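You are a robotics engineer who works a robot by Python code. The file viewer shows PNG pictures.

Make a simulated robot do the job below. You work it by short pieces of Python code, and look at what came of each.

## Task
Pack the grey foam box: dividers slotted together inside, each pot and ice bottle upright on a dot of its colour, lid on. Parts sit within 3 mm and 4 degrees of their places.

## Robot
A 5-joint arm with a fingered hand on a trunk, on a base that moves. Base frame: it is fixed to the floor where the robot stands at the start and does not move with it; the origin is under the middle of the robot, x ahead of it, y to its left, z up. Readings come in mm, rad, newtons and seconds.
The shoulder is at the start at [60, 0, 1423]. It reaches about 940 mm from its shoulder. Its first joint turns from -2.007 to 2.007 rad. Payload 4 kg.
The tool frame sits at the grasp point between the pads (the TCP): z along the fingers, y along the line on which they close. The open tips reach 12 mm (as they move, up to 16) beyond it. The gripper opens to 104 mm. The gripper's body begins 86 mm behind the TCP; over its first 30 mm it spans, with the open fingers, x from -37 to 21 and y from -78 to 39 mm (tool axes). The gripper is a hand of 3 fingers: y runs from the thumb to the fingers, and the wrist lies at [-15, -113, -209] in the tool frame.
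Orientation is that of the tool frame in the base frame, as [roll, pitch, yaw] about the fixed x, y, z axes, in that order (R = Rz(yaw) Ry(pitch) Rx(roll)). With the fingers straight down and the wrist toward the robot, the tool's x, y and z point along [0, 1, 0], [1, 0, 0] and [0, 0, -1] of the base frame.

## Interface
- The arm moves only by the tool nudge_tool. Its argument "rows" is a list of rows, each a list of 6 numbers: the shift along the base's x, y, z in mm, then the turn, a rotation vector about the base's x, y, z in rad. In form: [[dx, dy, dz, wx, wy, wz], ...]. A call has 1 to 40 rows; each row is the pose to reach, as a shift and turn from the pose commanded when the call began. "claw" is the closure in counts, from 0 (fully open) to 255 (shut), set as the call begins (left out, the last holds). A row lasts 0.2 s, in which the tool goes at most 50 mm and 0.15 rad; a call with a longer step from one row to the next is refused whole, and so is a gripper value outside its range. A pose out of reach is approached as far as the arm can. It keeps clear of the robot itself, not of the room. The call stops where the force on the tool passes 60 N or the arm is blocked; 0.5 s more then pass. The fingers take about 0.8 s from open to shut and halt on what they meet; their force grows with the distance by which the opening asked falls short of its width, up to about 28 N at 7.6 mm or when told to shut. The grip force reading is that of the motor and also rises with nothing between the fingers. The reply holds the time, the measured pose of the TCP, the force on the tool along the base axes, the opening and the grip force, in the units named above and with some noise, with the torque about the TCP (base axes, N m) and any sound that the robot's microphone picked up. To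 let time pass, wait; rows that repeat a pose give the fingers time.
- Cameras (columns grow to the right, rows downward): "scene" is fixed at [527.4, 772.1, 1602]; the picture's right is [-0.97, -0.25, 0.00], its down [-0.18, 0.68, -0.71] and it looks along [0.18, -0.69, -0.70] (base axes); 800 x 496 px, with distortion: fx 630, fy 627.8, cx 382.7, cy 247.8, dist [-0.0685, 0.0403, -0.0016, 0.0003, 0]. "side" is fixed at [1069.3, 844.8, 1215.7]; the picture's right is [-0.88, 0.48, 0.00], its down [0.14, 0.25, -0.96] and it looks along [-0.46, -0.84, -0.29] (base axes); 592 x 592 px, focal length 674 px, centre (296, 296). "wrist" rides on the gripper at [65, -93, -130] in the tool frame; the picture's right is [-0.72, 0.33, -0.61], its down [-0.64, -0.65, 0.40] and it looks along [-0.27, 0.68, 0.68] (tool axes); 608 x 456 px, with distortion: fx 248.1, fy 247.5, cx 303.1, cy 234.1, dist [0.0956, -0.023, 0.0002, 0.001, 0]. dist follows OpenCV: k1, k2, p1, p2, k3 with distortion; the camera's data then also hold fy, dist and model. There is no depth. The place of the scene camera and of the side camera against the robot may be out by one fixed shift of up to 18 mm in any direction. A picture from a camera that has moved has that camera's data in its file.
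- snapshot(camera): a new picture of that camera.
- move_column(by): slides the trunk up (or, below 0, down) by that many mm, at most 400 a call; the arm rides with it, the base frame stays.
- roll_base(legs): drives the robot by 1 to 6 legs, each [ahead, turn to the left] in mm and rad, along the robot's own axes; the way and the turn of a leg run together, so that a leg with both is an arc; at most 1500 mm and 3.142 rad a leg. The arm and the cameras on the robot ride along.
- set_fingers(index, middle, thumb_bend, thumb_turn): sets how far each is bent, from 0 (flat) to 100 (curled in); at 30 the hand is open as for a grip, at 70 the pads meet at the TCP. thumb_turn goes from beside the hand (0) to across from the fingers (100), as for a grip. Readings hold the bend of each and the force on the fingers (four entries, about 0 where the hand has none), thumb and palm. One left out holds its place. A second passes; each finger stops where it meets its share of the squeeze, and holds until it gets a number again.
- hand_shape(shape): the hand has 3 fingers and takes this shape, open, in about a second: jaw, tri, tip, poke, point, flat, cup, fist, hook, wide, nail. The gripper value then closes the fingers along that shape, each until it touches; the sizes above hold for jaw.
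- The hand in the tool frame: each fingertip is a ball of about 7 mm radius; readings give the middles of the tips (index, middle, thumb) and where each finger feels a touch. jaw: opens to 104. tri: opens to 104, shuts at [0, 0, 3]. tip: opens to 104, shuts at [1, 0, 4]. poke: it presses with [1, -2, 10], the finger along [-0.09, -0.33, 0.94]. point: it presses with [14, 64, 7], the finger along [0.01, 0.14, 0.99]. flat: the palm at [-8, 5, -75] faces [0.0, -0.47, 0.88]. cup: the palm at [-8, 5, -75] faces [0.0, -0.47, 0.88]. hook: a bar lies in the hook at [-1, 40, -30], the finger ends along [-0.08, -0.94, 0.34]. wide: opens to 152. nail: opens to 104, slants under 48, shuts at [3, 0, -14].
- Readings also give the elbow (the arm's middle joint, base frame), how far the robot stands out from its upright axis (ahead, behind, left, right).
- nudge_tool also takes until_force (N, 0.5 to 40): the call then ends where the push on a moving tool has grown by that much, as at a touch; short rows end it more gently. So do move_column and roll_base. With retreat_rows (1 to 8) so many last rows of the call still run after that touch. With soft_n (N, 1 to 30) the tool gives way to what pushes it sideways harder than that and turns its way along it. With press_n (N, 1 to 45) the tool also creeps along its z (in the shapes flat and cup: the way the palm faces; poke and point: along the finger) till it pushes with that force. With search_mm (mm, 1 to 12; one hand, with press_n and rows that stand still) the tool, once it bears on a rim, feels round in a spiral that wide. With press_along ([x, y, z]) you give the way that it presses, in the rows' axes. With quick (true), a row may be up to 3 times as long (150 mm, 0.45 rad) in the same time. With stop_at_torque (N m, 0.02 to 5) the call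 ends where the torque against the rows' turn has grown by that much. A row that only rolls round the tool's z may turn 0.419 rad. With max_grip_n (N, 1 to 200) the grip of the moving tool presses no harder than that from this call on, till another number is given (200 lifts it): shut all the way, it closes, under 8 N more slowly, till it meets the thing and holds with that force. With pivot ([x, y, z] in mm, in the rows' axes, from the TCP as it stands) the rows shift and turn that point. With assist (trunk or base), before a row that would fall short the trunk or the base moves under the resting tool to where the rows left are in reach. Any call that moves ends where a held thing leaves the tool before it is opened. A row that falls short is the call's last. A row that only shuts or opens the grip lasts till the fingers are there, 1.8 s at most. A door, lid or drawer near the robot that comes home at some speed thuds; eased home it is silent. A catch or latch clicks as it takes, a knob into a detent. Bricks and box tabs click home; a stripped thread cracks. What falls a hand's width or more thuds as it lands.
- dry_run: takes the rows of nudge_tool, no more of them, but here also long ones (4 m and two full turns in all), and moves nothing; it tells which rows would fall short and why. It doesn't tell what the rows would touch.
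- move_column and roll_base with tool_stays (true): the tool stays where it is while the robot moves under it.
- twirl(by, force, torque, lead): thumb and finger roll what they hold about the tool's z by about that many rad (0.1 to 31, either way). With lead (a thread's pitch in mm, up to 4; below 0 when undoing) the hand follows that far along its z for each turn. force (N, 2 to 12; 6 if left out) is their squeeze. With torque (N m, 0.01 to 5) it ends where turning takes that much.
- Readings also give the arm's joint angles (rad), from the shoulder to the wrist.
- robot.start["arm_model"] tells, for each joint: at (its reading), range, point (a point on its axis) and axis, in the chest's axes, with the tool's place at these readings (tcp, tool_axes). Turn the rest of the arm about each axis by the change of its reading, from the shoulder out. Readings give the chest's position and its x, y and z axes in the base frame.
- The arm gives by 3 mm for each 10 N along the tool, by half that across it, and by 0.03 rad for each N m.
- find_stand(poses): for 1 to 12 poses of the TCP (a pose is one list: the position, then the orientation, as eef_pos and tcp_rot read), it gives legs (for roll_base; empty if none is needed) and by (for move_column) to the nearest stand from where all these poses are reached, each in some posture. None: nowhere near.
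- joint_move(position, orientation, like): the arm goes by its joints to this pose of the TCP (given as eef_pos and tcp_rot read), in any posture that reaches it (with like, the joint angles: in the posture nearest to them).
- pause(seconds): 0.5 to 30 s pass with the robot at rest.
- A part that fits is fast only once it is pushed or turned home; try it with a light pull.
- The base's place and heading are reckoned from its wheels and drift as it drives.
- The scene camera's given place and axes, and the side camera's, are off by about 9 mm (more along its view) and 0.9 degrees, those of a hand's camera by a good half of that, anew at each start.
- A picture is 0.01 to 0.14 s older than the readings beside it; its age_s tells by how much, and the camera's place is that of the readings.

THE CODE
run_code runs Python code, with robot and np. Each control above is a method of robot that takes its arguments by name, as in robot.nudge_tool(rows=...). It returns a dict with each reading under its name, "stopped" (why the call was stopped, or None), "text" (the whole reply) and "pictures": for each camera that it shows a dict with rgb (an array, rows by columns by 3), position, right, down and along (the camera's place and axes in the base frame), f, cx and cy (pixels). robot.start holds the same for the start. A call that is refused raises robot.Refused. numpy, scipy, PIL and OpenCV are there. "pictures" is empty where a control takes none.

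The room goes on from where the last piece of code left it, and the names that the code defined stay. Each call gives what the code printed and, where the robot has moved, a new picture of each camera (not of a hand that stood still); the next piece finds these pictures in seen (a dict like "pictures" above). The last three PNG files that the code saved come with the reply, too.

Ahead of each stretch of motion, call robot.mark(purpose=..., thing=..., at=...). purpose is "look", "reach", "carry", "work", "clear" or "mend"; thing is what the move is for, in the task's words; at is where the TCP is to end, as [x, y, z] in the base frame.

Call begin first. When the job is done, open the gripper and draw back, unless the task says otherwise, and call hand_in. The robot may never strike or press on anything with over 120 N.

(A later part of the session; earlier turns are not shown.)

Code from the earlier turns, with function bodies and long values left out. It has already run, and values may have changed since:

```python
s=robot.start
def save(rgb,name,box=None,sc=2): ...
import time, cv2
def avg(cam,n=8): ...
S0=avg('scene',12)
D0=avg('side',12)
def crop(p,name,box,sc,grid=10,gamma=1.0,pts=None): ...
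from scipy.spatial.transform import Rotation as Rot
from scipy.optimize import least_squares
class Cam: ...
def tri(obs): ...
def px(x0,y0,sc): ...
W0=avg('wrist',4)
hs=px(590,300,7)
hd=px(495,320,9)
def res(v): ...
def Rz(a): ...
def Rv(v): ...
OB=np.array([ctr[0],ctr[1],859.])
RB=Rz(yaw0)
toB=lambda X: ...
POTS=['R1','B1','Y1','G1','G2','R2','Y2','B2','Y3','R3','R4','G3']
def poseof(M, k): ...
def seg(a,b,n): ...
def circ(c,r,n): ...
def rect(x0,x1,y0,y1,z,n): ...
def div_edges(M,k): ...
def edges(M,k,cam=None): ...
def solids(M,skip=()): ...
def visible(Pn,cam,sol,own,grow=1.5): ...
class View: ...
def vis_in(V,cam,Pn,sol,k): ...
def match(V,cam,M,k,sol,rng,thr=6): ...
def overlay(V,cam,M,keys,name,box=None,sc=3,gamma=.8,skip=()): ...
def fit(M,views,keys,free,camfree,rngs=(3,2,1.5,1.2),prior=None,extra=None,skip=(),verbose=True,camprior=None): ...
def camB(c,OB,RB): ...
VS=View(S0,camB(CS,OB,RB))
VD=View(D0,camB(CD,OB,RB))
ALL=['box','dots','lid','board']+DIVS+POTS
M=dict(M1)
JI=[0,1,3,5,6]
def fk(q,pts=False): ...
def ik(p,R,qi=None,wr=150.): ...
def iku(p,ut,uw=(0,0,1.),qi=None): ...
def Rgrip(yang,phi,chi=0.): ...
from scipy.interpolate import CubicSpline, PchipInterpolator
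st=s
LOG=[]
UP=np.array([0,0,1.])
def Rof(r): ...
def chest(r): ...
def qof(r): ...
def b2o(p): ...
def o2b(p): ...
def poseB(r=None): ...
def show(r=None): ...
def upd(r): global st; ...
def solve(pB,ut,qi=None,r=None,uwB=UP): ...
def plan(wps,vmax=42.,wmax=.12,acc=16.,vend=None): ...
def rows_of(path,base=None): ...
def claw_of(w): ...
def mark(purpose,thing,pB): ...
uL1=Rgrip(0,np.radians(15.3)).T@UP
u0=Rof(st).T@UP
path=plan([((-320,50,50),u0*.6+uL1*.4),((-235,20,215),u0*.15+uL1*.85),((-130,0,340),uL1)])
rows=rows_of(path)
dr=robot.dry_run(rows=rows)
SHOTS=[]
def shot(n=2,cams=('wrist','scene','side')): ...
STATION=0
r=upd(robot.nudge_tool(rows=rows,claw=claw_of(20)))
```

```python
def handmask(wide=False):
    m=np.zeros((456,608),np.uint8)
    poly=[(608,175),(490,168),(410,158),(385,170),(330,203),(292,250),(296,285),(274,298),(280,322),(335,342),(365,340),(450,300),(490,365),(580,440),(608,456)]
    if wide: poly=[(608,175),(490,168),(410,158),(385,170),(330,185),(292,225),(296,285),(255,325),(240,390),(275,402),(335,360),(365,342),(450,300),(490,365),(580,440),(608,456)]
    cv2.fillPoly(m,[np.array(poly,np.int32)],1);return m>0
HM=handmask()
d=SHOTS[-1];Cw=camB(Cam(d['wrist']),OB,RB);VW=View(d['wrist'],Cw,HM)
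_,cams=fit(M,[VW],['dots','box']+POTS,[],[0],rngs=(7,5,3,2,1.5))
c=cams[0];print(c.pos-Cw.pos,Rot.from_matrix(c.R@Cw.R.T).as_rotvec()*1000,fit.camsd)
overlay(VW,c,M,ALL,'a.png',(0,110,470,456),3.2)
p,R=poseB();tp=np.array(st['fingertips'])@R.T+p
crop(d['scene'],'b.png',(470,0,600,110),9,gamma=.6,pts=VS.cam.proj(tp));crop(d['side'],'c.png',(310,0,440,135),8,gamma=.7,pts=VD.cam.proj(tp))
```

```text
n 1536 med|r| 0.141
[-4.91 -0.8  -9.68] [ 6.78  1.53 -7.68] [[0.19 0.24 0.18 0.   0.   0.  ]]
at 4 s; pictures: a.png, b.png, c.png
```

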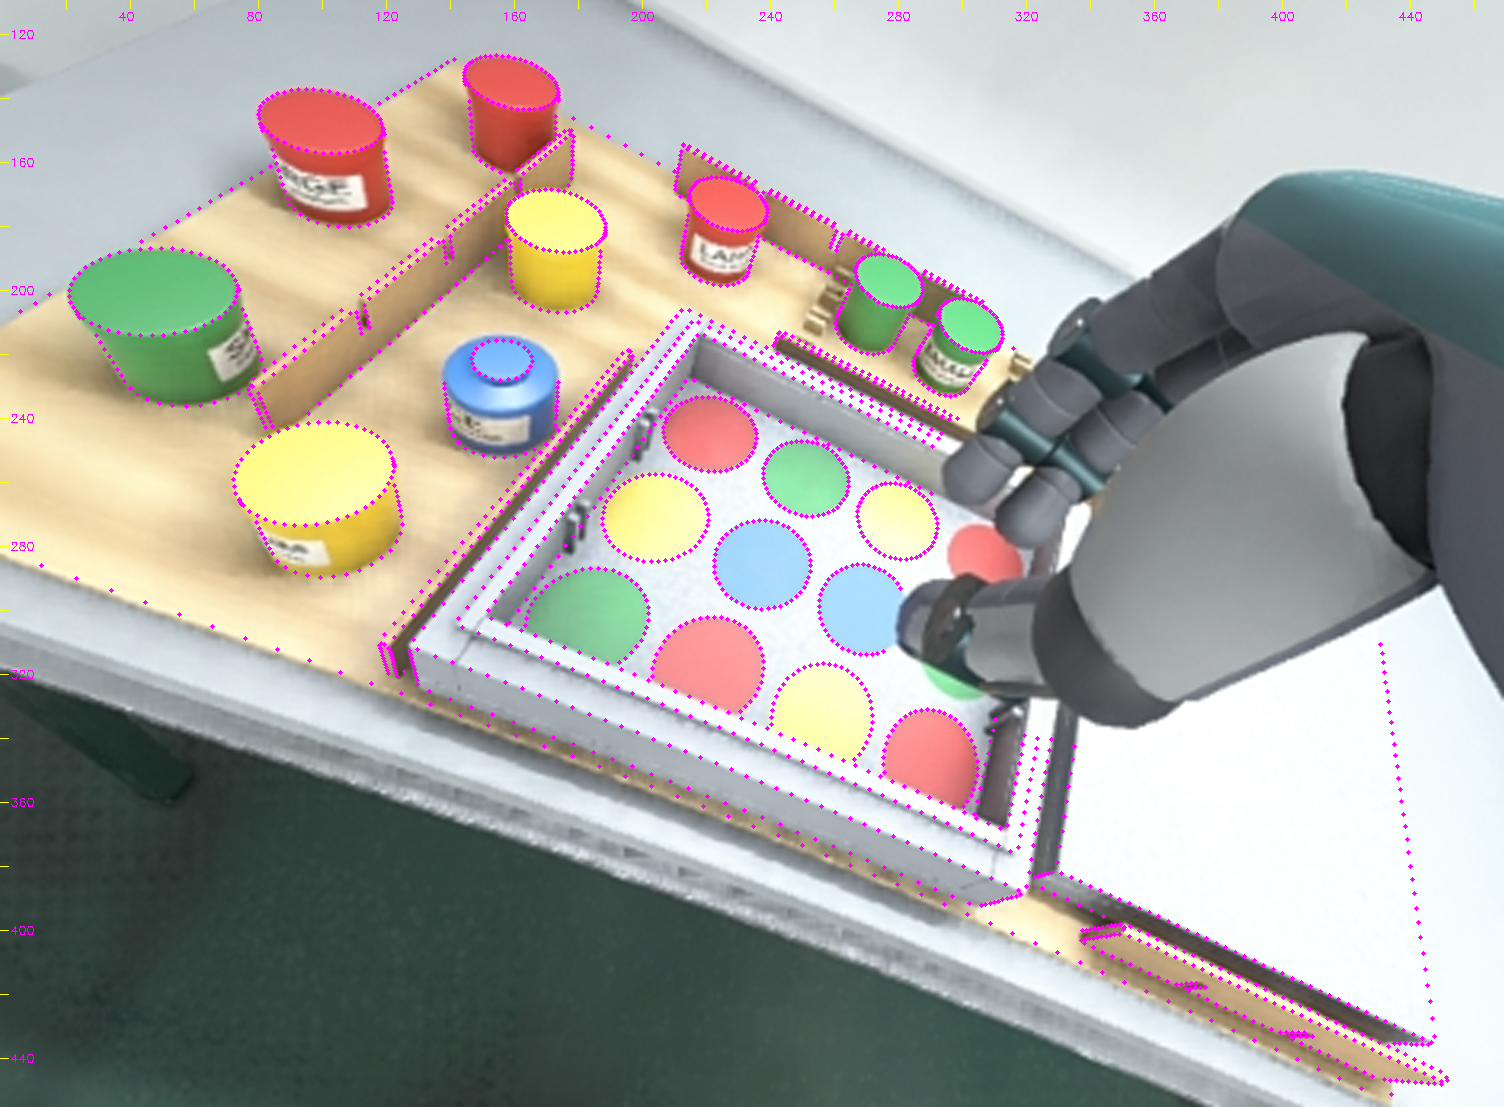

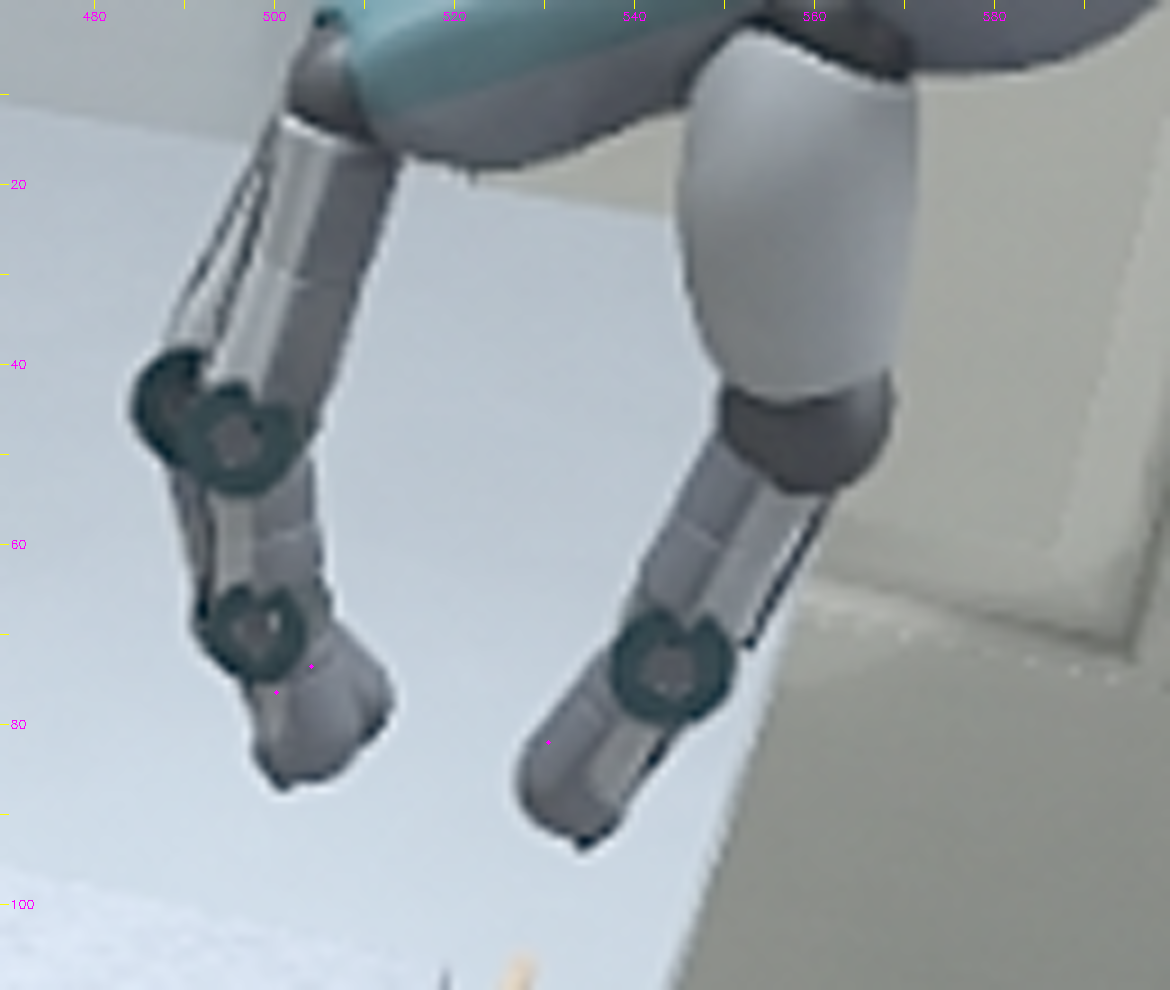

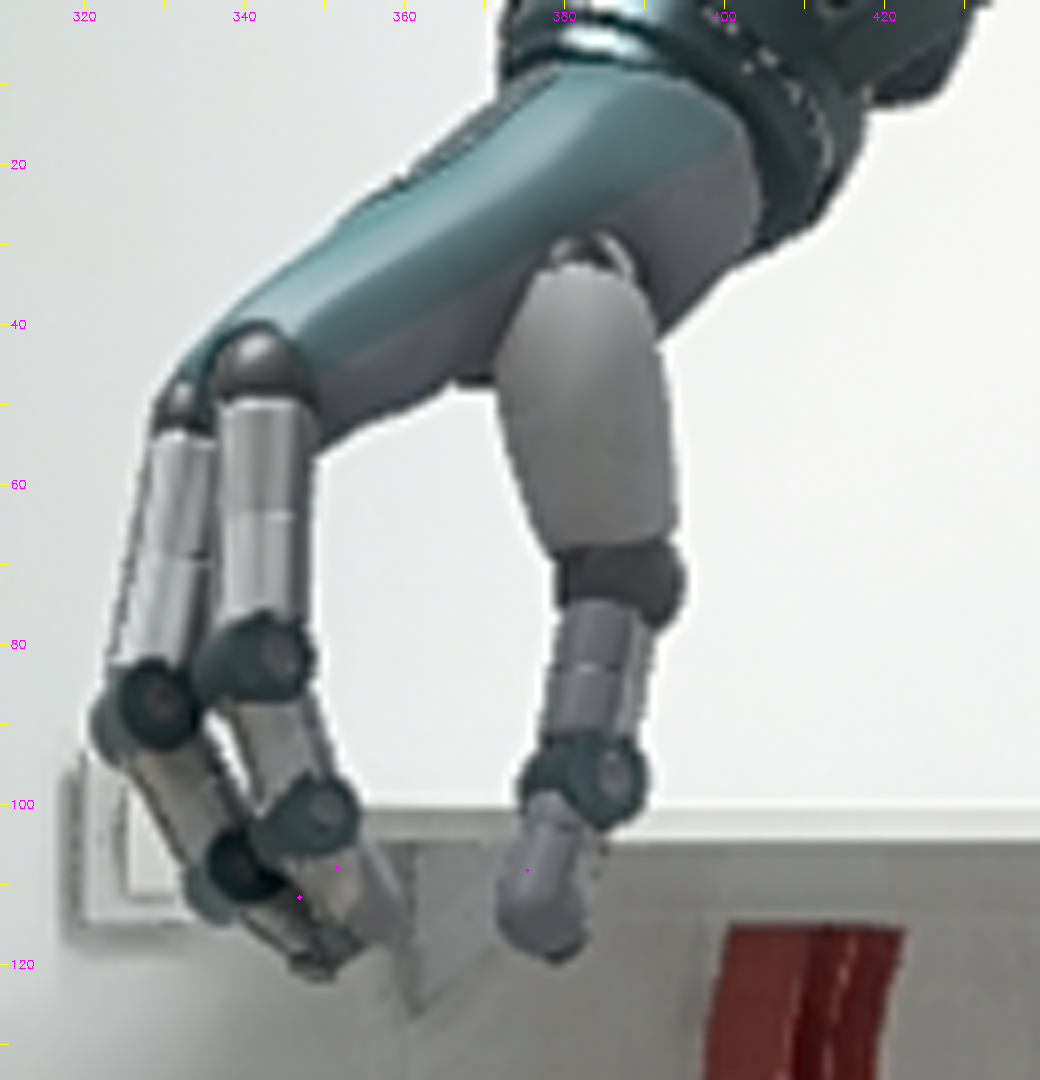

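```python
a_=px(470,0,9);b_=px(310,0,8)
TIPOBS=[] # (shot index, cam, finger, uv)
for f_,(a,b) in enumerate([(hs(226,582),hd(330,603)),(hs(162,526),hd(215,605)),(hs(339,722),hd(323,988))]): TIPOBS+=[(0,'scene',f_,a),(0,'side',f_,b)]
for f_,(a,b) in enumerate([(a_(302,738),b_(358,905)),(a_(348,680),b_(322,935)),(a_(570,790),b_(541,912))]): TIPOBS+=[(1,'scene',f_,a),(1,'side',f_,b)]
p,R=poseB();tp=np.array(st['fingertips'])
T3=np.array([tri([(VS.cam,TIPOBS[6+2*i][3]),(VD.cam,TIPOBS[7+2*i][3])])[0] for i in range(3)]);off=(T3-(tp@R.T+p)).mean(0);print(T3-(tp@R.T+p))
for n,a,b in [('idxDIP',a_(257,627),b_(305,817)),('idxPIP',a_(238,430),b_(258,658)),('idxMCP',a_(335,70),b_(262,370)),('midDIP',a_(250,590),b_(228,876)),('midPIP',a_(187,400),b_(143,712)),('thIP',a_(673,660),b_(587,778)),('thMCP',a_(806,430),b_(620,572)),('thCMC',a_(810,30),b_(590,265))]:
    X,e=tri([(VS.cam,a),(VD.cam,b)]);print(n,(X-off-p)@R,e)
wa=px(0,110,3.2)
CWT=Cam(d['wrist']);Rt=Rof(st);HE0=(Rt.T@(CWT.pos-st['eef_pos']),Rt.T@CWT.R);print(HE0)
ct=Cam(d['wrist'],HE0[0],HE0[1]);print(ct.proj(tp))
crop(d['wrist'],'a.png',(260,200,380,340),9,gamma=.7,pts=ct.proj(tp))
crop(W0,'b.png',(230,190,370,410),6,gamma=.7,pts=ct.proj(np.array(s['fingertips'])))
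```

```text
[[-4.2  -0.42 -6.01]
 [-5.46 -4.6  -4.95]
 [-3.67 -1.24 -6.72]]
idxDIP [ 9.71 26.06 -9.02] [array([-0.1, -0.2]), array([0.1, 0.2])]
idxPIP [ 12.2   33.27 -33.65] [array([0., 0.]), array([-0., -0.])]
idxMCP [ 13.39  29.85 -79.24] [array([0.3, 0.6]), array([-0.4, -0.5])]
midDIP [-12.7   31.96  -6.49] [array([0.4, 0.9]), array([-0.6, -0.7])]
midPIP [ -8.5   45.49 -31.02] [array([0. , 0.1]), array([-0.1, -0.1])]
thIP [  4.06 -26.82 -16.52] [array([-0.3, -0.6]), array([0.4, 0.4])]
thMCP [  4.96 -35.53 -49.22] [array([-0.6, -1.2]), array([0.8, 0.9])]
thCMC [ 17.02 -26.86 -95.96] [array([0.2, 0.5]), array([-0.3, -0.3])]
(array([  65.35,  -92.97, -129.21]), array([[-0.72, -0.64, -0.27],
       [ 0.32, -0.65,  0.68],
       [-0.61,  0.41,  0.68]]))
[[298.28 261.07]
 [314.78 275.79]
 [286.25 307.23]]
at 4 s; pictures: a.png, b.png
```

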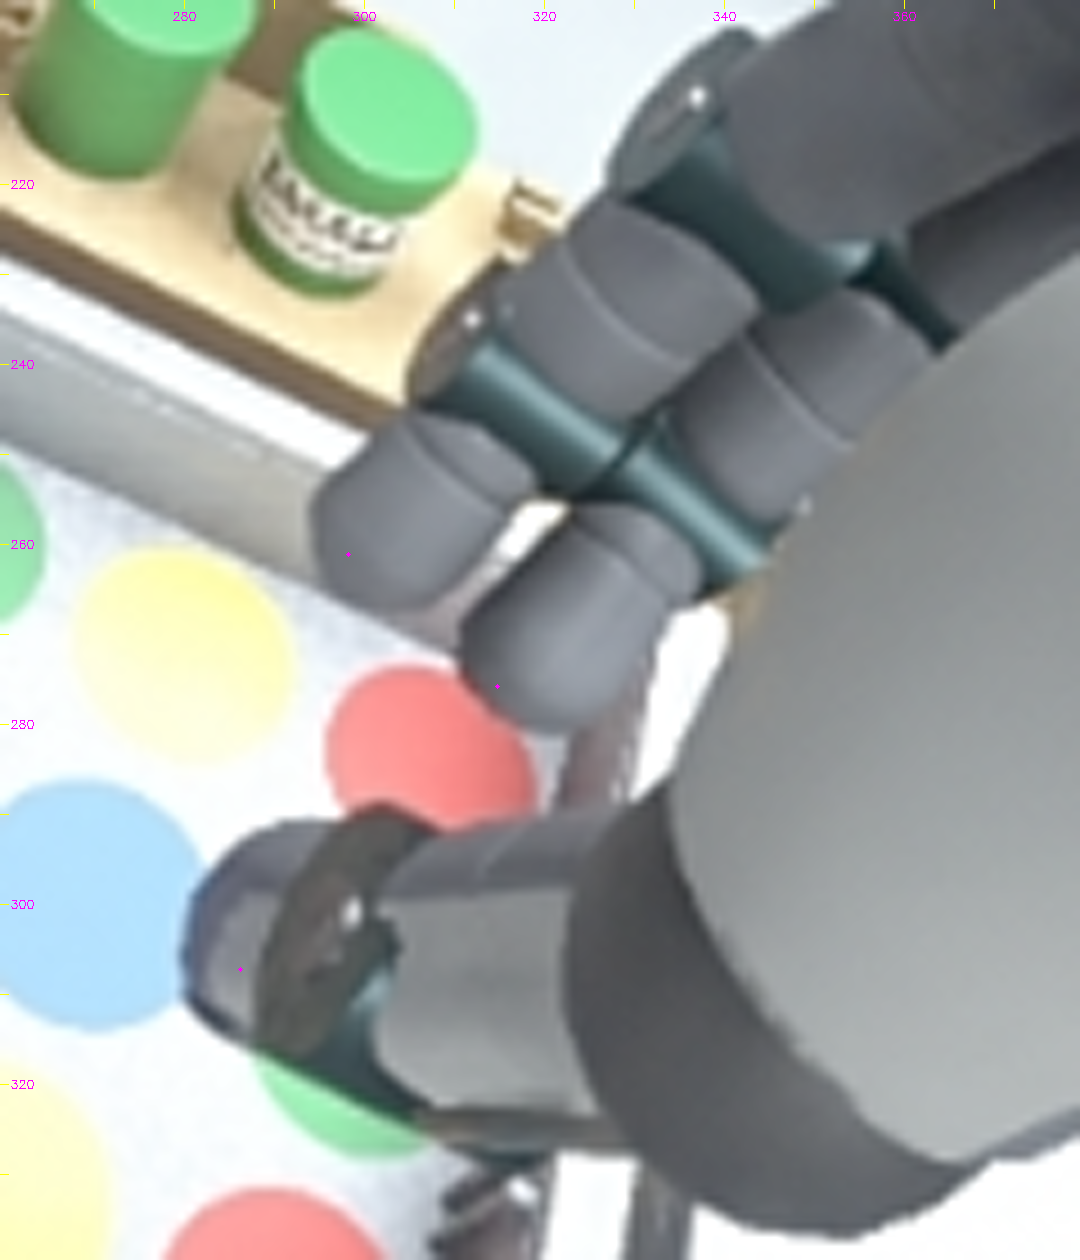

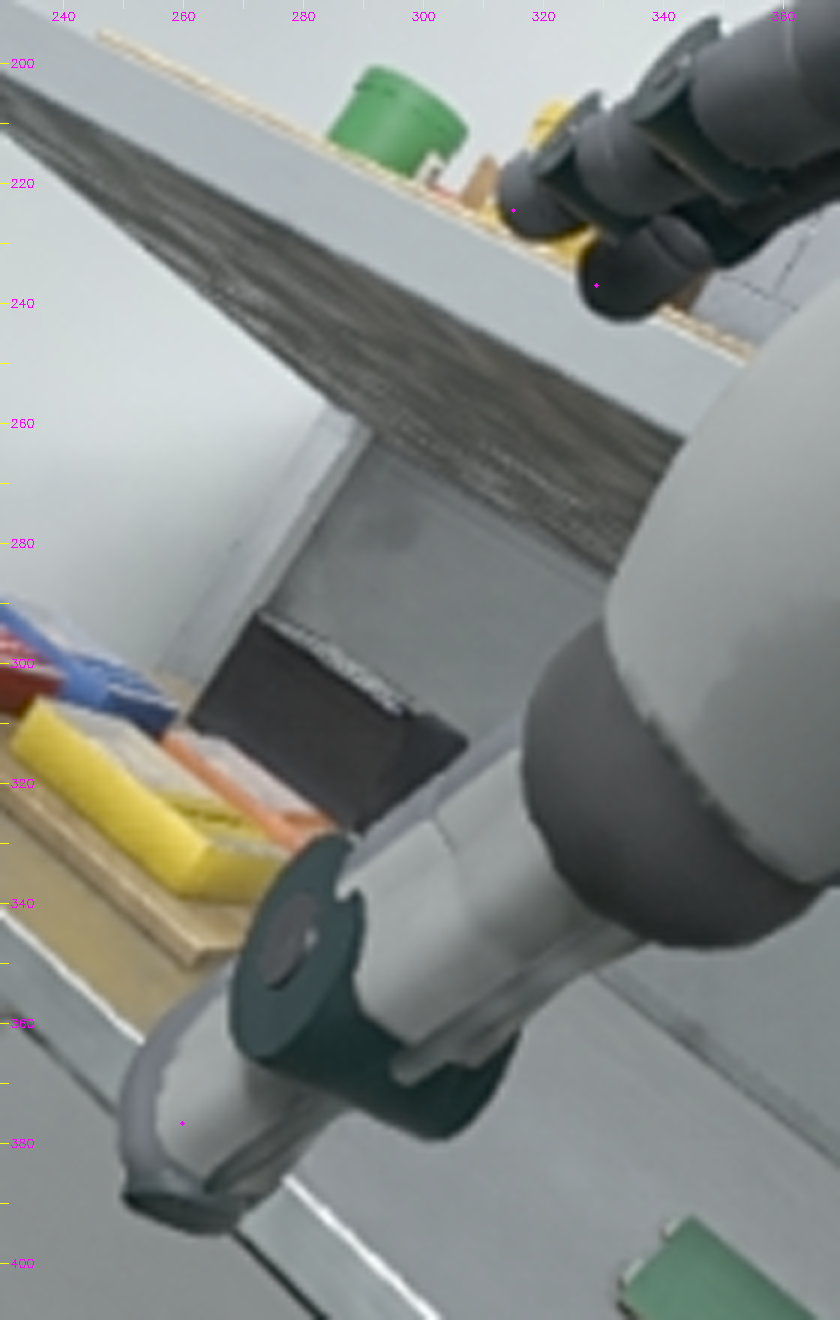

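```python
SHOTS[1]['pnp']=c
w1=px(260,200,9);w0=px(230,190,6)
TIPOBS+=[(1,'wrist',0,w1(392,527)),(1,'wrist',1,w1(548,648)),(1,'wrist',2,w1(297,935)),(0,'wrist',0,w0(541,196)),(0,'wrist',1,w0(624,277)),(0,'wrist',2,w0(198,1130))]
mark('reach','long divider',(44,21,120))
r=upd(robot.roll_base(legs=[[175,0]]));STATION=1;print(r['robot x, y, heading'],r['chest position'])
d=shot()
r=upd(robot.move_column(by=-215));print(r['chest position'],r['chest axes'])
d=shot()
```

```text
t 4.9 stop: None | B [ 43.26  22.36 339.  ] yang -4.64 up_t [ 0.26 -0.   -0.97] F [0.1, -0.7, -0.2] open 19.9 gf 0.0 ff [0.0, 0.0, 0.0, 0.0, 0.1, 0.1]
[175.3, -2.2, -0.001] [175.0, -0.1, 1423.3]
t 8.1 stop: None | B [ 39.86  22.15 125.4 ] yang -4.68 up_t [ 0.26  0.   -0.96] F [-0.3, 1.5, 0.5] open 19.9 gf 0.0 ff [0.0, 0.1, 0.0, 0.0, 0.1, 0.0]
[171.5, 1.0, 1207.2] [[1.0, 0.0025, -0.0002], [-0.0025, 1.0, -0.0001], [0.0002, 0.0001, 1.0]]
at 8 s; pictures: scene, wrist, side
```

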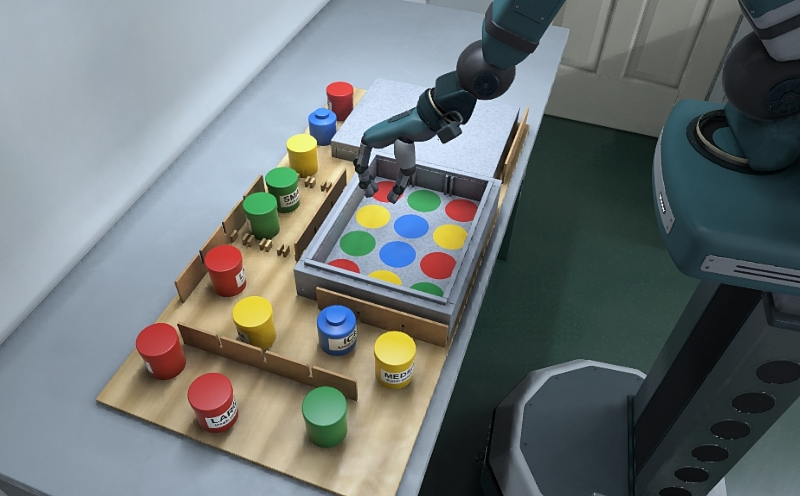

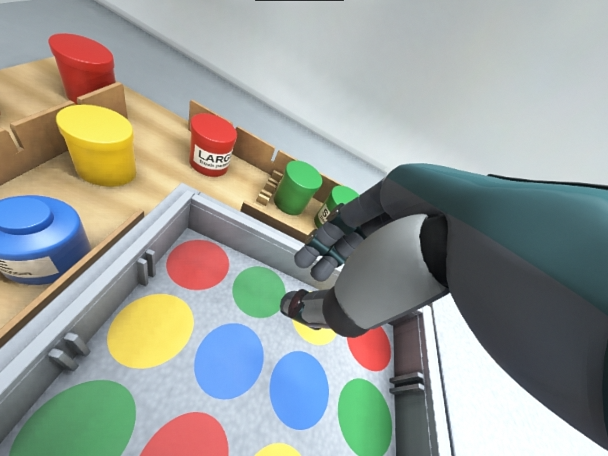

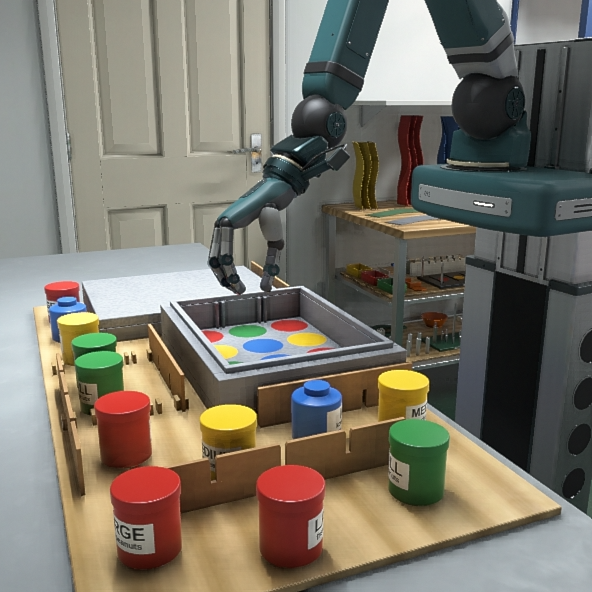

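```python
print(st['text'])
def toolpose(r): return np.array(r['eef_pos']),Rof(r)
HE=HE0
def wristcam(d):
    p,R=toolpose(d['st']);return Cam(d['wrist'],o2b(p+R@HE[0]),RB.T@R@HE[1])
for i in (2,3):
    d=SHOTS[i];c0=camB(Cam(d['wrist']),OB,RB)
    c0=c0.moved(np.array([-4.9,-.8,-9.7]),np.array([6.8,1.5,-7.7])/1000)
    V=View(d['wrist'],c0,HM);_,cams=fit(M,[V],['dots','box']+POTS,[],[0],rngs=(7,5,3,2,1.5));d['pnp']=cams[0]
    print(cams[0].pos-c0.pos,Rot.from_matrix(cams[0].R@c0.R.T).as_rotvec()*1000,fit.camsd[0]*[1,1,1,1e3,1e3,1e3])
# refine the model with all views
views=[VS,VD]+[View(SHOTS[i]['wrist'],SHOTS[i]['pnp'],HM) for i in (1,2,3)]
free=[k for k in M if not k.endswith(('_z','_rx','_ry')) and k not in('pitch','gw','ribw','ribd','ribz','hcap','hBs')]
M2,cams=fit(M,views,ALL,free,[0,1,2,3,4],rngs=(2,1.3))
print({k:round(float(M2[k]),3 if k.endswith('_a') else 1) for k in free})
M=M2;VS.cam,VD.cam=cams[:2]
for i in (1,2,3): SHOTS[i]['pnp']=cams[i+1]
overlay(views[4],cams[4],M,ALL,'a.png',(0,20,470,456),3)
crop(SHOTS[3]['wrist'],'b.png',(30,230,190,390),8,gamma=.9)
```

```text
time: 8.1
eef_pos: [706.0, 90.1, 984.4]
tcp_rot: [3.14, -0.265, 1.367]
force: [-0.3, 1.5, 0.5]
torque: [0.01, -0.03, 0.02]
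opening: 19.9
gripper_force: 0.0
shape: jaw
bend: [62.0, 62.0, 62.0, 100.0]
finger forces: [0.0, 0.1, 0.0, 0.0, 0.1, 0.0]
fingertips: [[6.2, 17.2, 3.9], [-11.3, 16.9, 4.3], [0.7, -18.5, 3.2]]
joint angles: [-0.126, 0.456, 0.0, 2.299, 0.0, -0.304, 0.421]
elbow: [415.0, 22.7, 1497.2]
trunk travel left (down, up): [-721.0, 269.0]
robot x, y, heading: [174.8, -2.2, -0.002]
stands out: [588.0, 286.0, 326.0, 326.0]
chest position: [171.5, 1.0, 1207.2]
chest axes: [[1.0, 0.0025, -0.0002], [-0.0025, 1.0, -0.0001], [0.0002, 0.0001, 1.0]]
n 1349 med|r| 0.168
[-3.06  0.1  -2.72] [-2.59 -3.49 -1.01] [0.31 0.19 0.12 0.38 0.69 0.15]
n 983 med|r| 0.229
[-2.33 -1.37  1.37] [-1.01 -1.76 -1.74] [0.11 0.09 0.08 0.3  0.46 0.15]
n 10575 med|r| 0.149
{'hx': 118.0, 'hy': 151.5, 'zs': 58.1, 'lx': 106.0, 'ly': 139.3, 'zl': 65.9, 'ix': 98.7, 'iy': 132.1, 'zf': 17.5, 'rd': 28.4, 'dt': 4.1, 'dh': 46.8, 'LL': 261.7, 'LS': 194.9, 'sw': 5.3, 'rp': 26.8, 'rb': 25.0, 'hp': 60.1, 'rB': 26.3, 'rBc': 13.3, 'hB': 60.1, 'lid_x': 53.4, 'lid_y': -293.7, 'lid_a': 1.571, 'lid_hx': 117.9, 'lid_hy': 151.3, 'lid_h': 38.3, 'bx0': -123.0, 'bx1': 290.4, 'by0': -415.0, 'by1': 410.3, 'R1_x': 243.8, 'R1_y': -309.9, 'B1_x': 243.0, 'B1_y': -224.8, 'Y1_x': 236.8, 'Y1_y': -123.4, 'G1_x': 226.7, 'G1_y': -26.1, 'G2_x': 229.5, 'G2_y': 44.4, 'R2_x': 222.6, 'R2_y': 170.1, 'Y2_x': 135.1, 'Y2_y': 242.5, 'B2_x': 27.2, 'B2_y': 207.5, 'Y3_x': -65.0, 'Y3_y': 229.9, 'R3_x': 229.3, 'R3_y': 328.6, 'R4_x': 123.8, 'R4_y': 371.0, 'G3_x': -14.5, 'G3_y': 339.1, 'L1_x': 270.6, 'L1_y': 96.1, 'L1_a': 1.57, 'L2_x': 96.8, 'L2_y': 286.4, 'L2_a': 0.009, 'S1_x': -20.4, 'S1_y': 163.0, 'S1_a': 0.0, 'S2_x': 144.3, 'S2_y': -3.1, 'S2_a': 1.57, 'S3_x': -112.7, 'S3_y': -309.8, 'S3_a': 1.563}
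at 8 s; pictures: a.png, b.png
```

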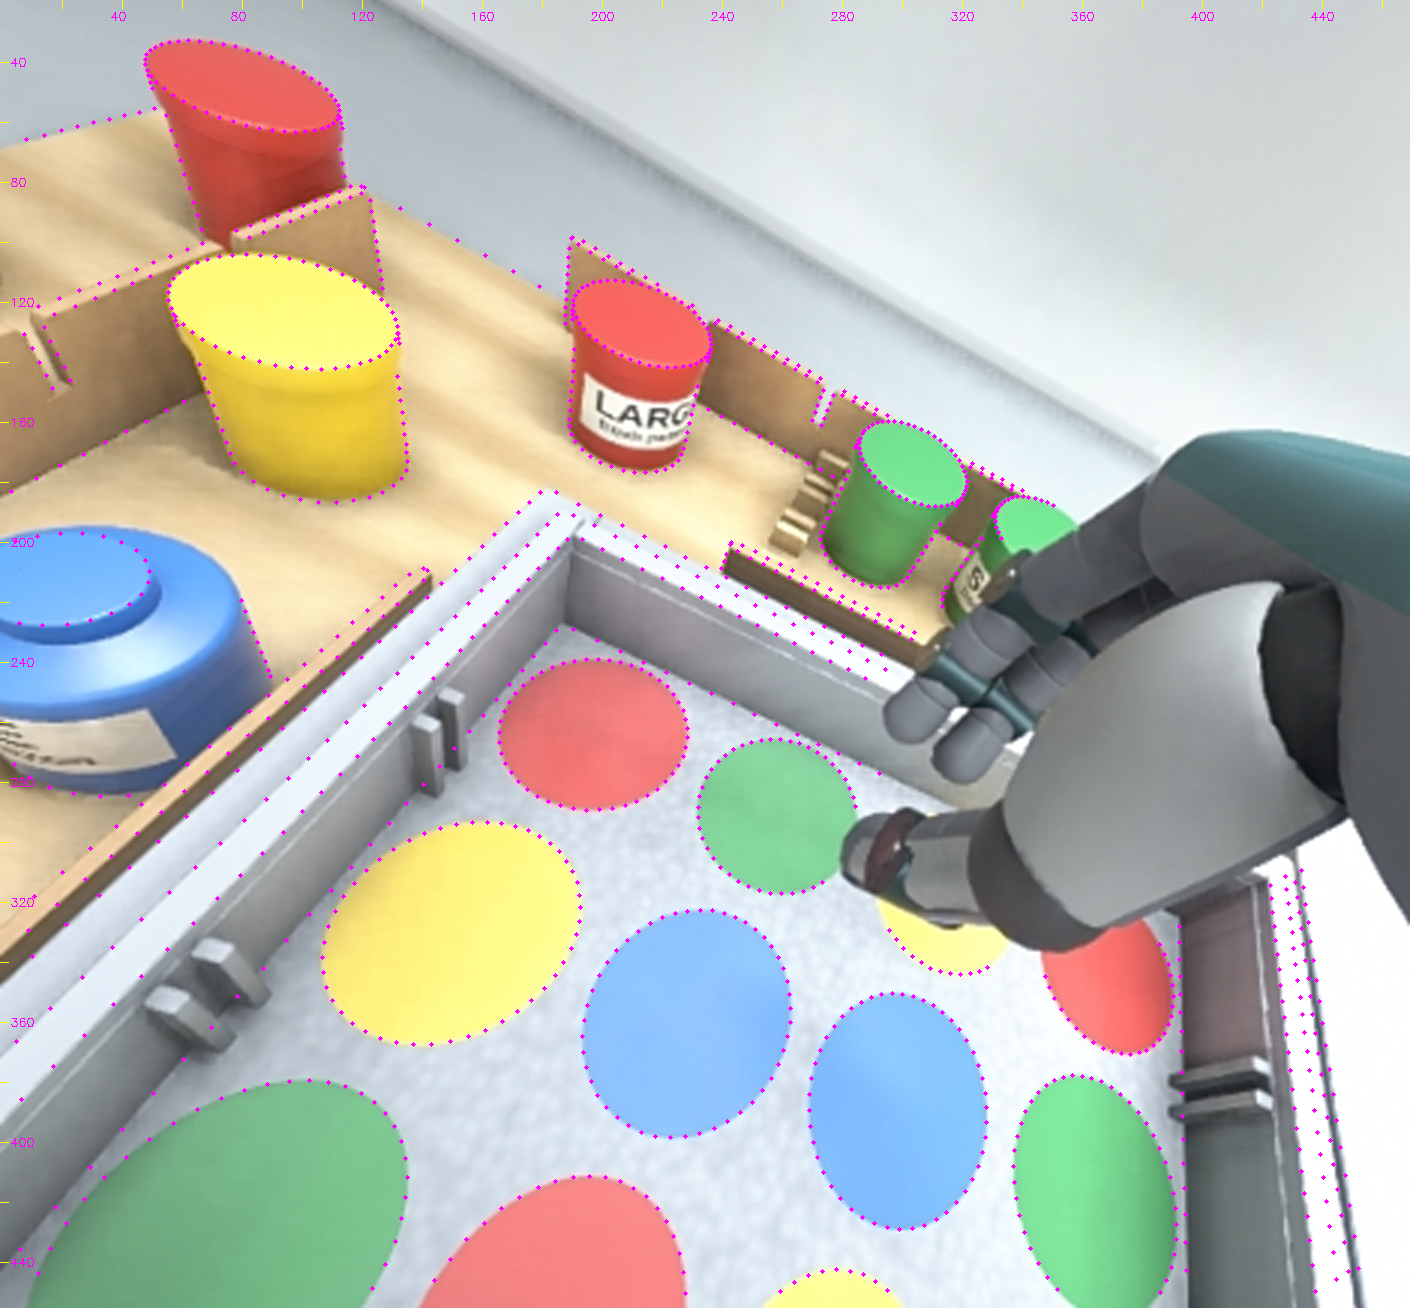

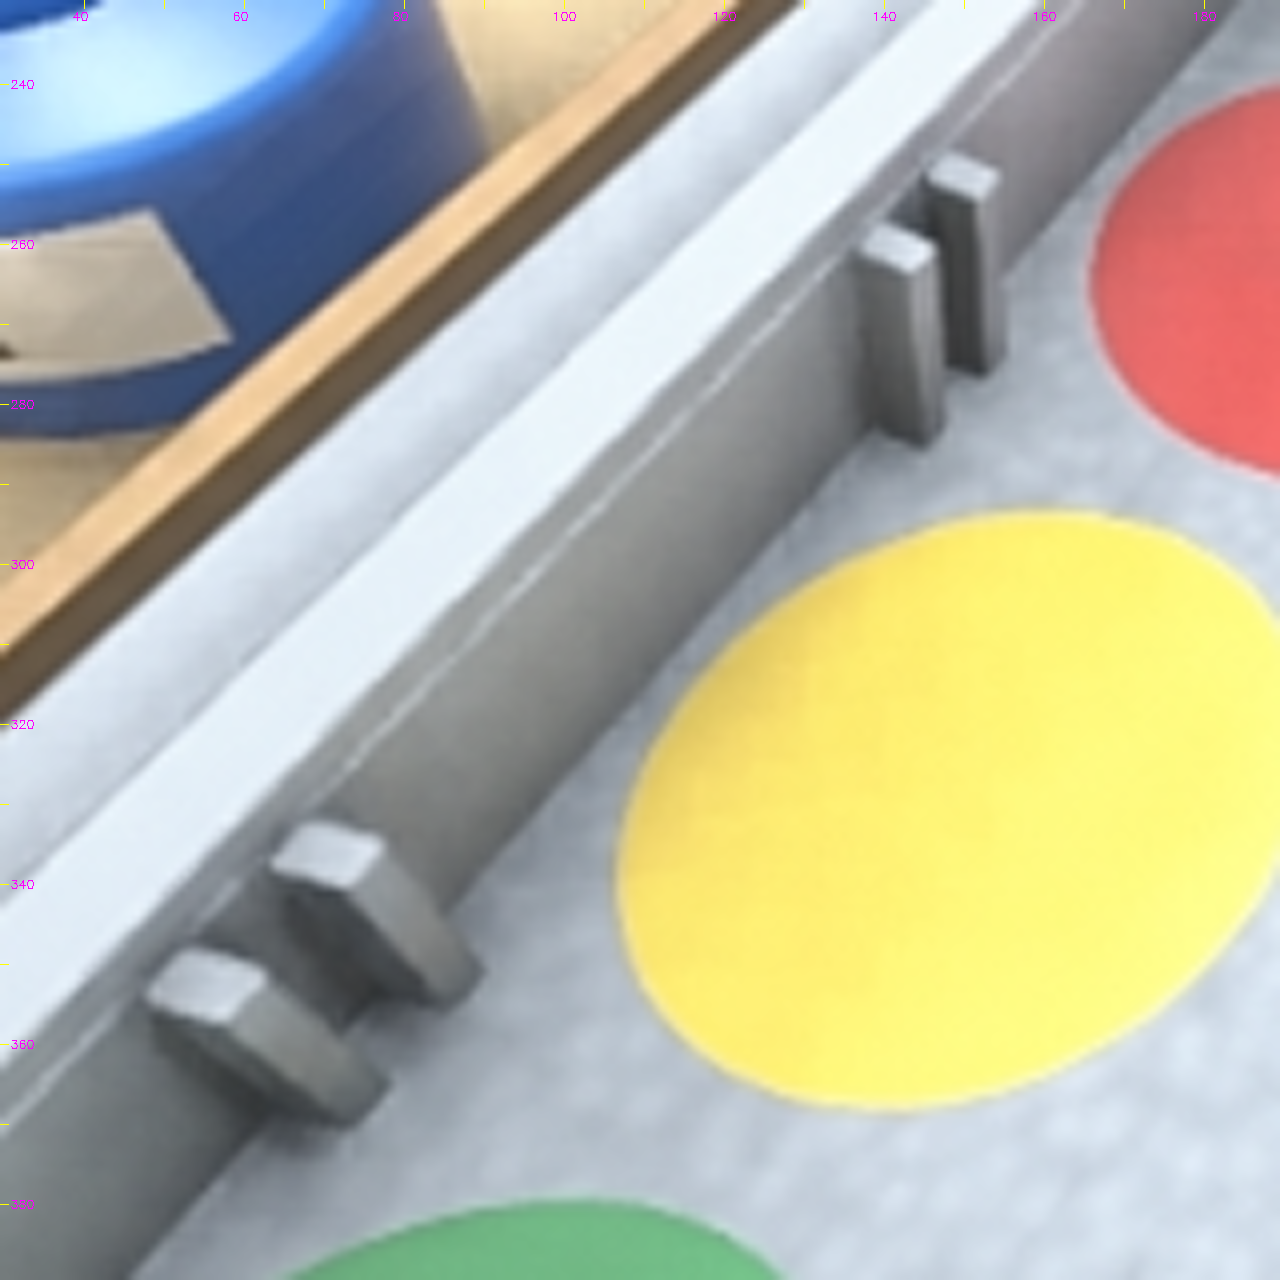

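```python
c=SHOTS[3]['pnp'];g=px(30,230,8)
for q in [(145,997),(190,948),(272,862),(315,822),(860,250),(890,223),(928,175),(955,152)]:
    dd=c.ray(g(*q));print(c.pos+dd*(M['iy']-c.pos[1])/dd[1])
for q in [(222,1022),(265,968),(345,887),(385,842),(908,275),(935,248),(972,200),(998,175)]: print(c.onz(g(*q),55.5))
def calib(verbose=True):
    stations=sorted({d['station'] for d in SHOTS});OB0,RB0=OBi,RBi
    def unp(x):
        he=(HE0[0]+x[0:3],Rv(x[3:6]/1000)@HE0[1]);sc=1+x[6]/1000;T={}
        for i,k in enumerate(stations):
            w=x[10+3*i:13+3*i];T[k]=(OB0+np.r_[w[0],w[1],x[7]],Rv([x[8]/1000,x[9]/1000,0])@Rz(w[2]/1000)@RB0)
        return he,sc,T
    def f(x,out=False):
        he,sc,T=unp(x);r=[x[0:3]/4,x[3:6]/7,[x[6]/10,x[7]/15,x[8]/2,x[9]/2],x[10:]/200]
        for i,d in enumerate(SHOTS):
            O,Rb=T[d['station']];p,R=toolpose(d['st'])
            if 'pnp' in d:
                e=(p+R@he[0]-O)@Rb/sc-d['pnp'].pos;er=Rot.from_matrix(Rb.T@R@he[1]@d['pnp'].R.T).as_rotvec()*1000;r+=[e/.8,er/2]
                if out: print(i,d['station'],e,er)
        for i,cn,f_,uv in TIPOBS:
            d=SHOTS[i];O,Rb=T[d['station']];p,R=toolpose(d['st']);t=np.array(d['st']['fingertips'][f_])
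            if cn=='wrist': e=Cam(d['wrist'],he[0],he[1]).proj(t)-uv
            else: e=(VS if cn=='scene' else VD).cam.proj((p+R@t-O)@Rb/sc)-uv
            r.append(e/(1.0 if i or cn=='wrist' else 1.5))
            if out>1: print(i,cn,f_,e)
        return np.concatenate(r)
    o=least_squares(f,np.zeros(10+3*len(stations)),loss='soft_l1');f(o.x,verbose)
    sd=np.sqrt(np.diag(np.linalg.inv(o.jac.T@o.jac)))
    if verbose: print(o.x,'\n',sd)
    return unp(o.x)
OBi,RBi=OB.copy(),RB.copy()
he,scl,T=calib(2)
```

```text
[-39.56 132.14  55.89]
[-36.26 132.14  56.1 ]
[-30.11 132.14  56.09]
[-26.92 132.14  55.4 ]
[ 28.61 132.14  55.41]
[ 32.53 132.14  54.59]
[ 37.87 132.14  55.95]
[ 41.66 132.14  54.95]
[-39.5  127.24  55.5 ]
[-35.93 127.58  55.5 ]
[-30.04 127.29  55.5 ]
[-26.7  127.37  55.5 ]
[ 28.11 127.29  55.5 ]
[ 31.56 127.13  55.5 ]
[ 37.48 127.6   55.5 ]
[ 40.94 127.38  55.5 ]
1 0 [ 0.74  0.03 -0.79] [-1.68  0.26  0.18]
2 1 [-0.22  0.13  0.47] [ 0.52 -0.44  0.47]
3 1 [ 0.22 -0.13 -0.17] [ 0.63  0.1  -0.47]
0 scene 0 [0.56 0.38]
0 side 0 [0.48 0.75]
0 scene 1 [1.51 0.18]
0 side 1 [ 1.08 -0.17]
0 scene 2 [-0.54  0.07]
0 side 2 [ 0.11 -0.75]
1 scene 0 [ 0.7  -0.84]
1 side 0 [-0.29  0.17]
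1 scene 1 [-0.52  2.78]
1 side 1 [-0.41  0.01]
1 scene 2 [ 0.51 -0.97]
1 side 2 [ 0.22 -0.28]
1 wrist 0 [0.08 0.32]
1 wrist 1 [-0.75  1.71]
1 wrist 2 [-0.83  0.77]
0 wrist 0 [-0.11  0.01]
0 wrist 1 [-0.23 -0.82]
0 wrist 2 [ 3.9  -4.96]
[ 0.06 -1.97  2.69  2.48  5.99 -2.71 15.79  0.69  0.33  1.05  6.7   3.29 10.78  7.39  2.3   9.79] 
 [0.82 0.89 0.75 2.13 2.22 5.08 3.05 1.1  1.77 1.61 0.87 1.29 5.35 0.96 0.93 5.38]
at 8 s; pictures: none, as the robot has not moved
```

```python
def rescale(k_):
    for k in M:
        if not k.endswith(('_a','_rx','_ry')): M[k]*=k_
    for V in (VS,VD): V.cam=Cam(V.cam.p,V.cam.pos*k_,V.cam.R)
    for d in SHOTS:
        if 'pnp' in d: d['pnp']=Cam(d['pnp'].p,d['pnp'].pos*k_,d['pnp'].R)
rescale(68/67)
def recal(v=False):
    global HE,OB,RB
    HE,scl,T=calib(v);OB,RB=T[STATION];print('scale %.4f'%scl,'OB',OB,'yaw %.2f'%np.degrees(np.arctan2(RB[1,0],RB[0,0])))
recal()
def baseB(r=None):
    c,Rc=chest(r or st);h=RB.T@Rc[:,0];return o2b(c),np.degrees(np.arctan2(h[1],h[0])),o2b(c+Rc[:,0]*60)
print(baseB());print({k:round(M[k],1) for k in ('L1_x','L1_y','dh','LL','LS','ix','iy','zf','zl','zs')})
def yang(R): return np.degrees(np.arctan2(R[1,1],R[0,1]))
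def uphi(ph,chi=0): return Rgrip(0,np.radians(ph),np.radians(chi)).T@UP
def phi_for(pB,ya,r=None,chi=0):
    ph=0.
    for i in range(12):
        a,b,q,e=solve(pB,uphi(ph,chi),r=r);ph+=(yang(RB.T@b)-ya+180)%360-180 if 0 else np.clip(((yang(RB.T@b)-ya+180)%360-180)*1.0,-15,15)
    return ph,q,e
gp=np.array([M['L1_x'],M['L1_y']+22,38.5]);ph,q,e=phi_for(gp,0);print(ph,q,e)
for X in(-34,34): print(X,yang(RB.T@solve((X,22,70),uphi(ph))[1]))
path=plan([((190,85,125),uphi(ph)),(gp+[0,0,38],uphi(ph))]);print(len(path),plan.err)
```

```text
scale 1.0015 OB [671.12  75.22 859.51] yaw -6.43
(array([-488.53, -129.63,  347.2 ]), np.float64(6.570687526837961), array([-428.93, -122.76,  347.25]))
{'L1_x': np.float64(274.7), 'L1_y': np.float64(97.6), 'dh': np.float64(47.5), 'LL': np.float64(265.6), 'LS': np.float64(197.8), 'ix': np.float64(100.1), 'iy': np.float64(134.1), 'zf': np.float64(17.8), 'zl': np.float64(66.8), 'zs': np.float64(59.0)}
13.261328942345983 [-0.18  1.17  1.13  0.16  0.37] 1.0555068573634885e-12
-34 -0.4561260647812478
34 -2.7373391723910707
10 6.668153886424698e-13
at 8 s; pictures: none, as the robot has not moved
```

```python
gp=np.array([M['L1_x'],M['L1_y']+26,38.5]);ph,q,e=phi_for(gp,0)
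def go(wps,claw=None,vmax=42.,acc=16.,hold=0,dry=False,**kw):
    global CMD
    path=plan(wps,vmax=vmax,acc=acc);path+= [path[-1]]*hold
    assert plan.err<1,('unreachable',plan.err)
    rows=rows_of(path,CMD)
    if dry: return path,rows
    a=dict(rows=rows,**kw)
    if claw is not None: a['claw']=int(claw)
    r=upd(robot.nudge_tool(**a))
    CMD=(path[-1][0],path[-1][1]) if r['stopped'] is None and CMD is not None else None
    print('   err',RB.T@(np.array(r['eef_pos'])-path[-1][0]),RB.T@Rot.from_matrix(Rof(r)@path[-1][1].T).as_rotvec()*1000)
    return r
CMD=None
mark('reach','long divider',gp)
go([((195,88,122),uphi(ph)),(gp+[0,0,36],uphi(ph))])
d=shot()
def register(d,keys=None,rngs=(5,3,2,1.3),mask=None,skip=()):
    c0=wristcam(d);V=View(d['wrist'],c0,HM if mask is None else mask)
    _,cams=fit(M,[V],keys or ['dots','box','board']+POTS,[],[0],rngs=rngs,skip=skip);c=cams[0];d['pnp']=c;V.cam=c
    print('pnp-odo',c.pos-c0.pos,Rot.from_matrix(c.R@c0.R.T).as_rotvec()*1000,'sd',fit.camsd[0]*[1,1,1,1e3,1e3,1e3]);return V
def truepose(d):
    c=d['pnp'];R=c.R@HE[1].T;return c.pos-R@HE[0],R
V=register(d,['dots','box','board','L1','L2','S2']+POTS);p,R=truepose(d);print(p,yang(R),poseB()[0],yang(poseB()[1]))
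overlay(V,V.cam,M,ALL,'a.png',(0,0,608,456),2.4)
tp=np.array(st['fingertips'])@R.T+p
crop(d['scene'],'b.png',(170,130,300,260),9,gamma=.7,pts=VS.cam.proj(tp));crop(d['side'],'c.png',(10,310,140,440),9,gamma=.7,pts=VD.cam.proj(tp))
```

```text
t 10.6 stop: None | B [274.15 120.35  74.86] yang -0.27 up_t [ 0.24 -0.   -0.97] F [-0.3, 0.3, 0.2] open 19.9 gf 0.0 ff [0.1, 0.0, 0.0, 0.0, 0.1, 0.1]
   err [-0.5  -3.23  0.36] [ 3.25  2.44 -4.75]
n 272 med|r| 0.225
pnp-odo [ 1.47  1.86 -1.07] [-3.56  7.87 -0.71] sd [0.18 0.12 0.09 0.57 1.04 0.27]
[274.51 121.65  73.17] -0.31481926051900344 [274.15 120.35  74.86] -0.2730830389677212
at 11 s; pictures: scene, wrist, side, a.png, b.png, c.png
```

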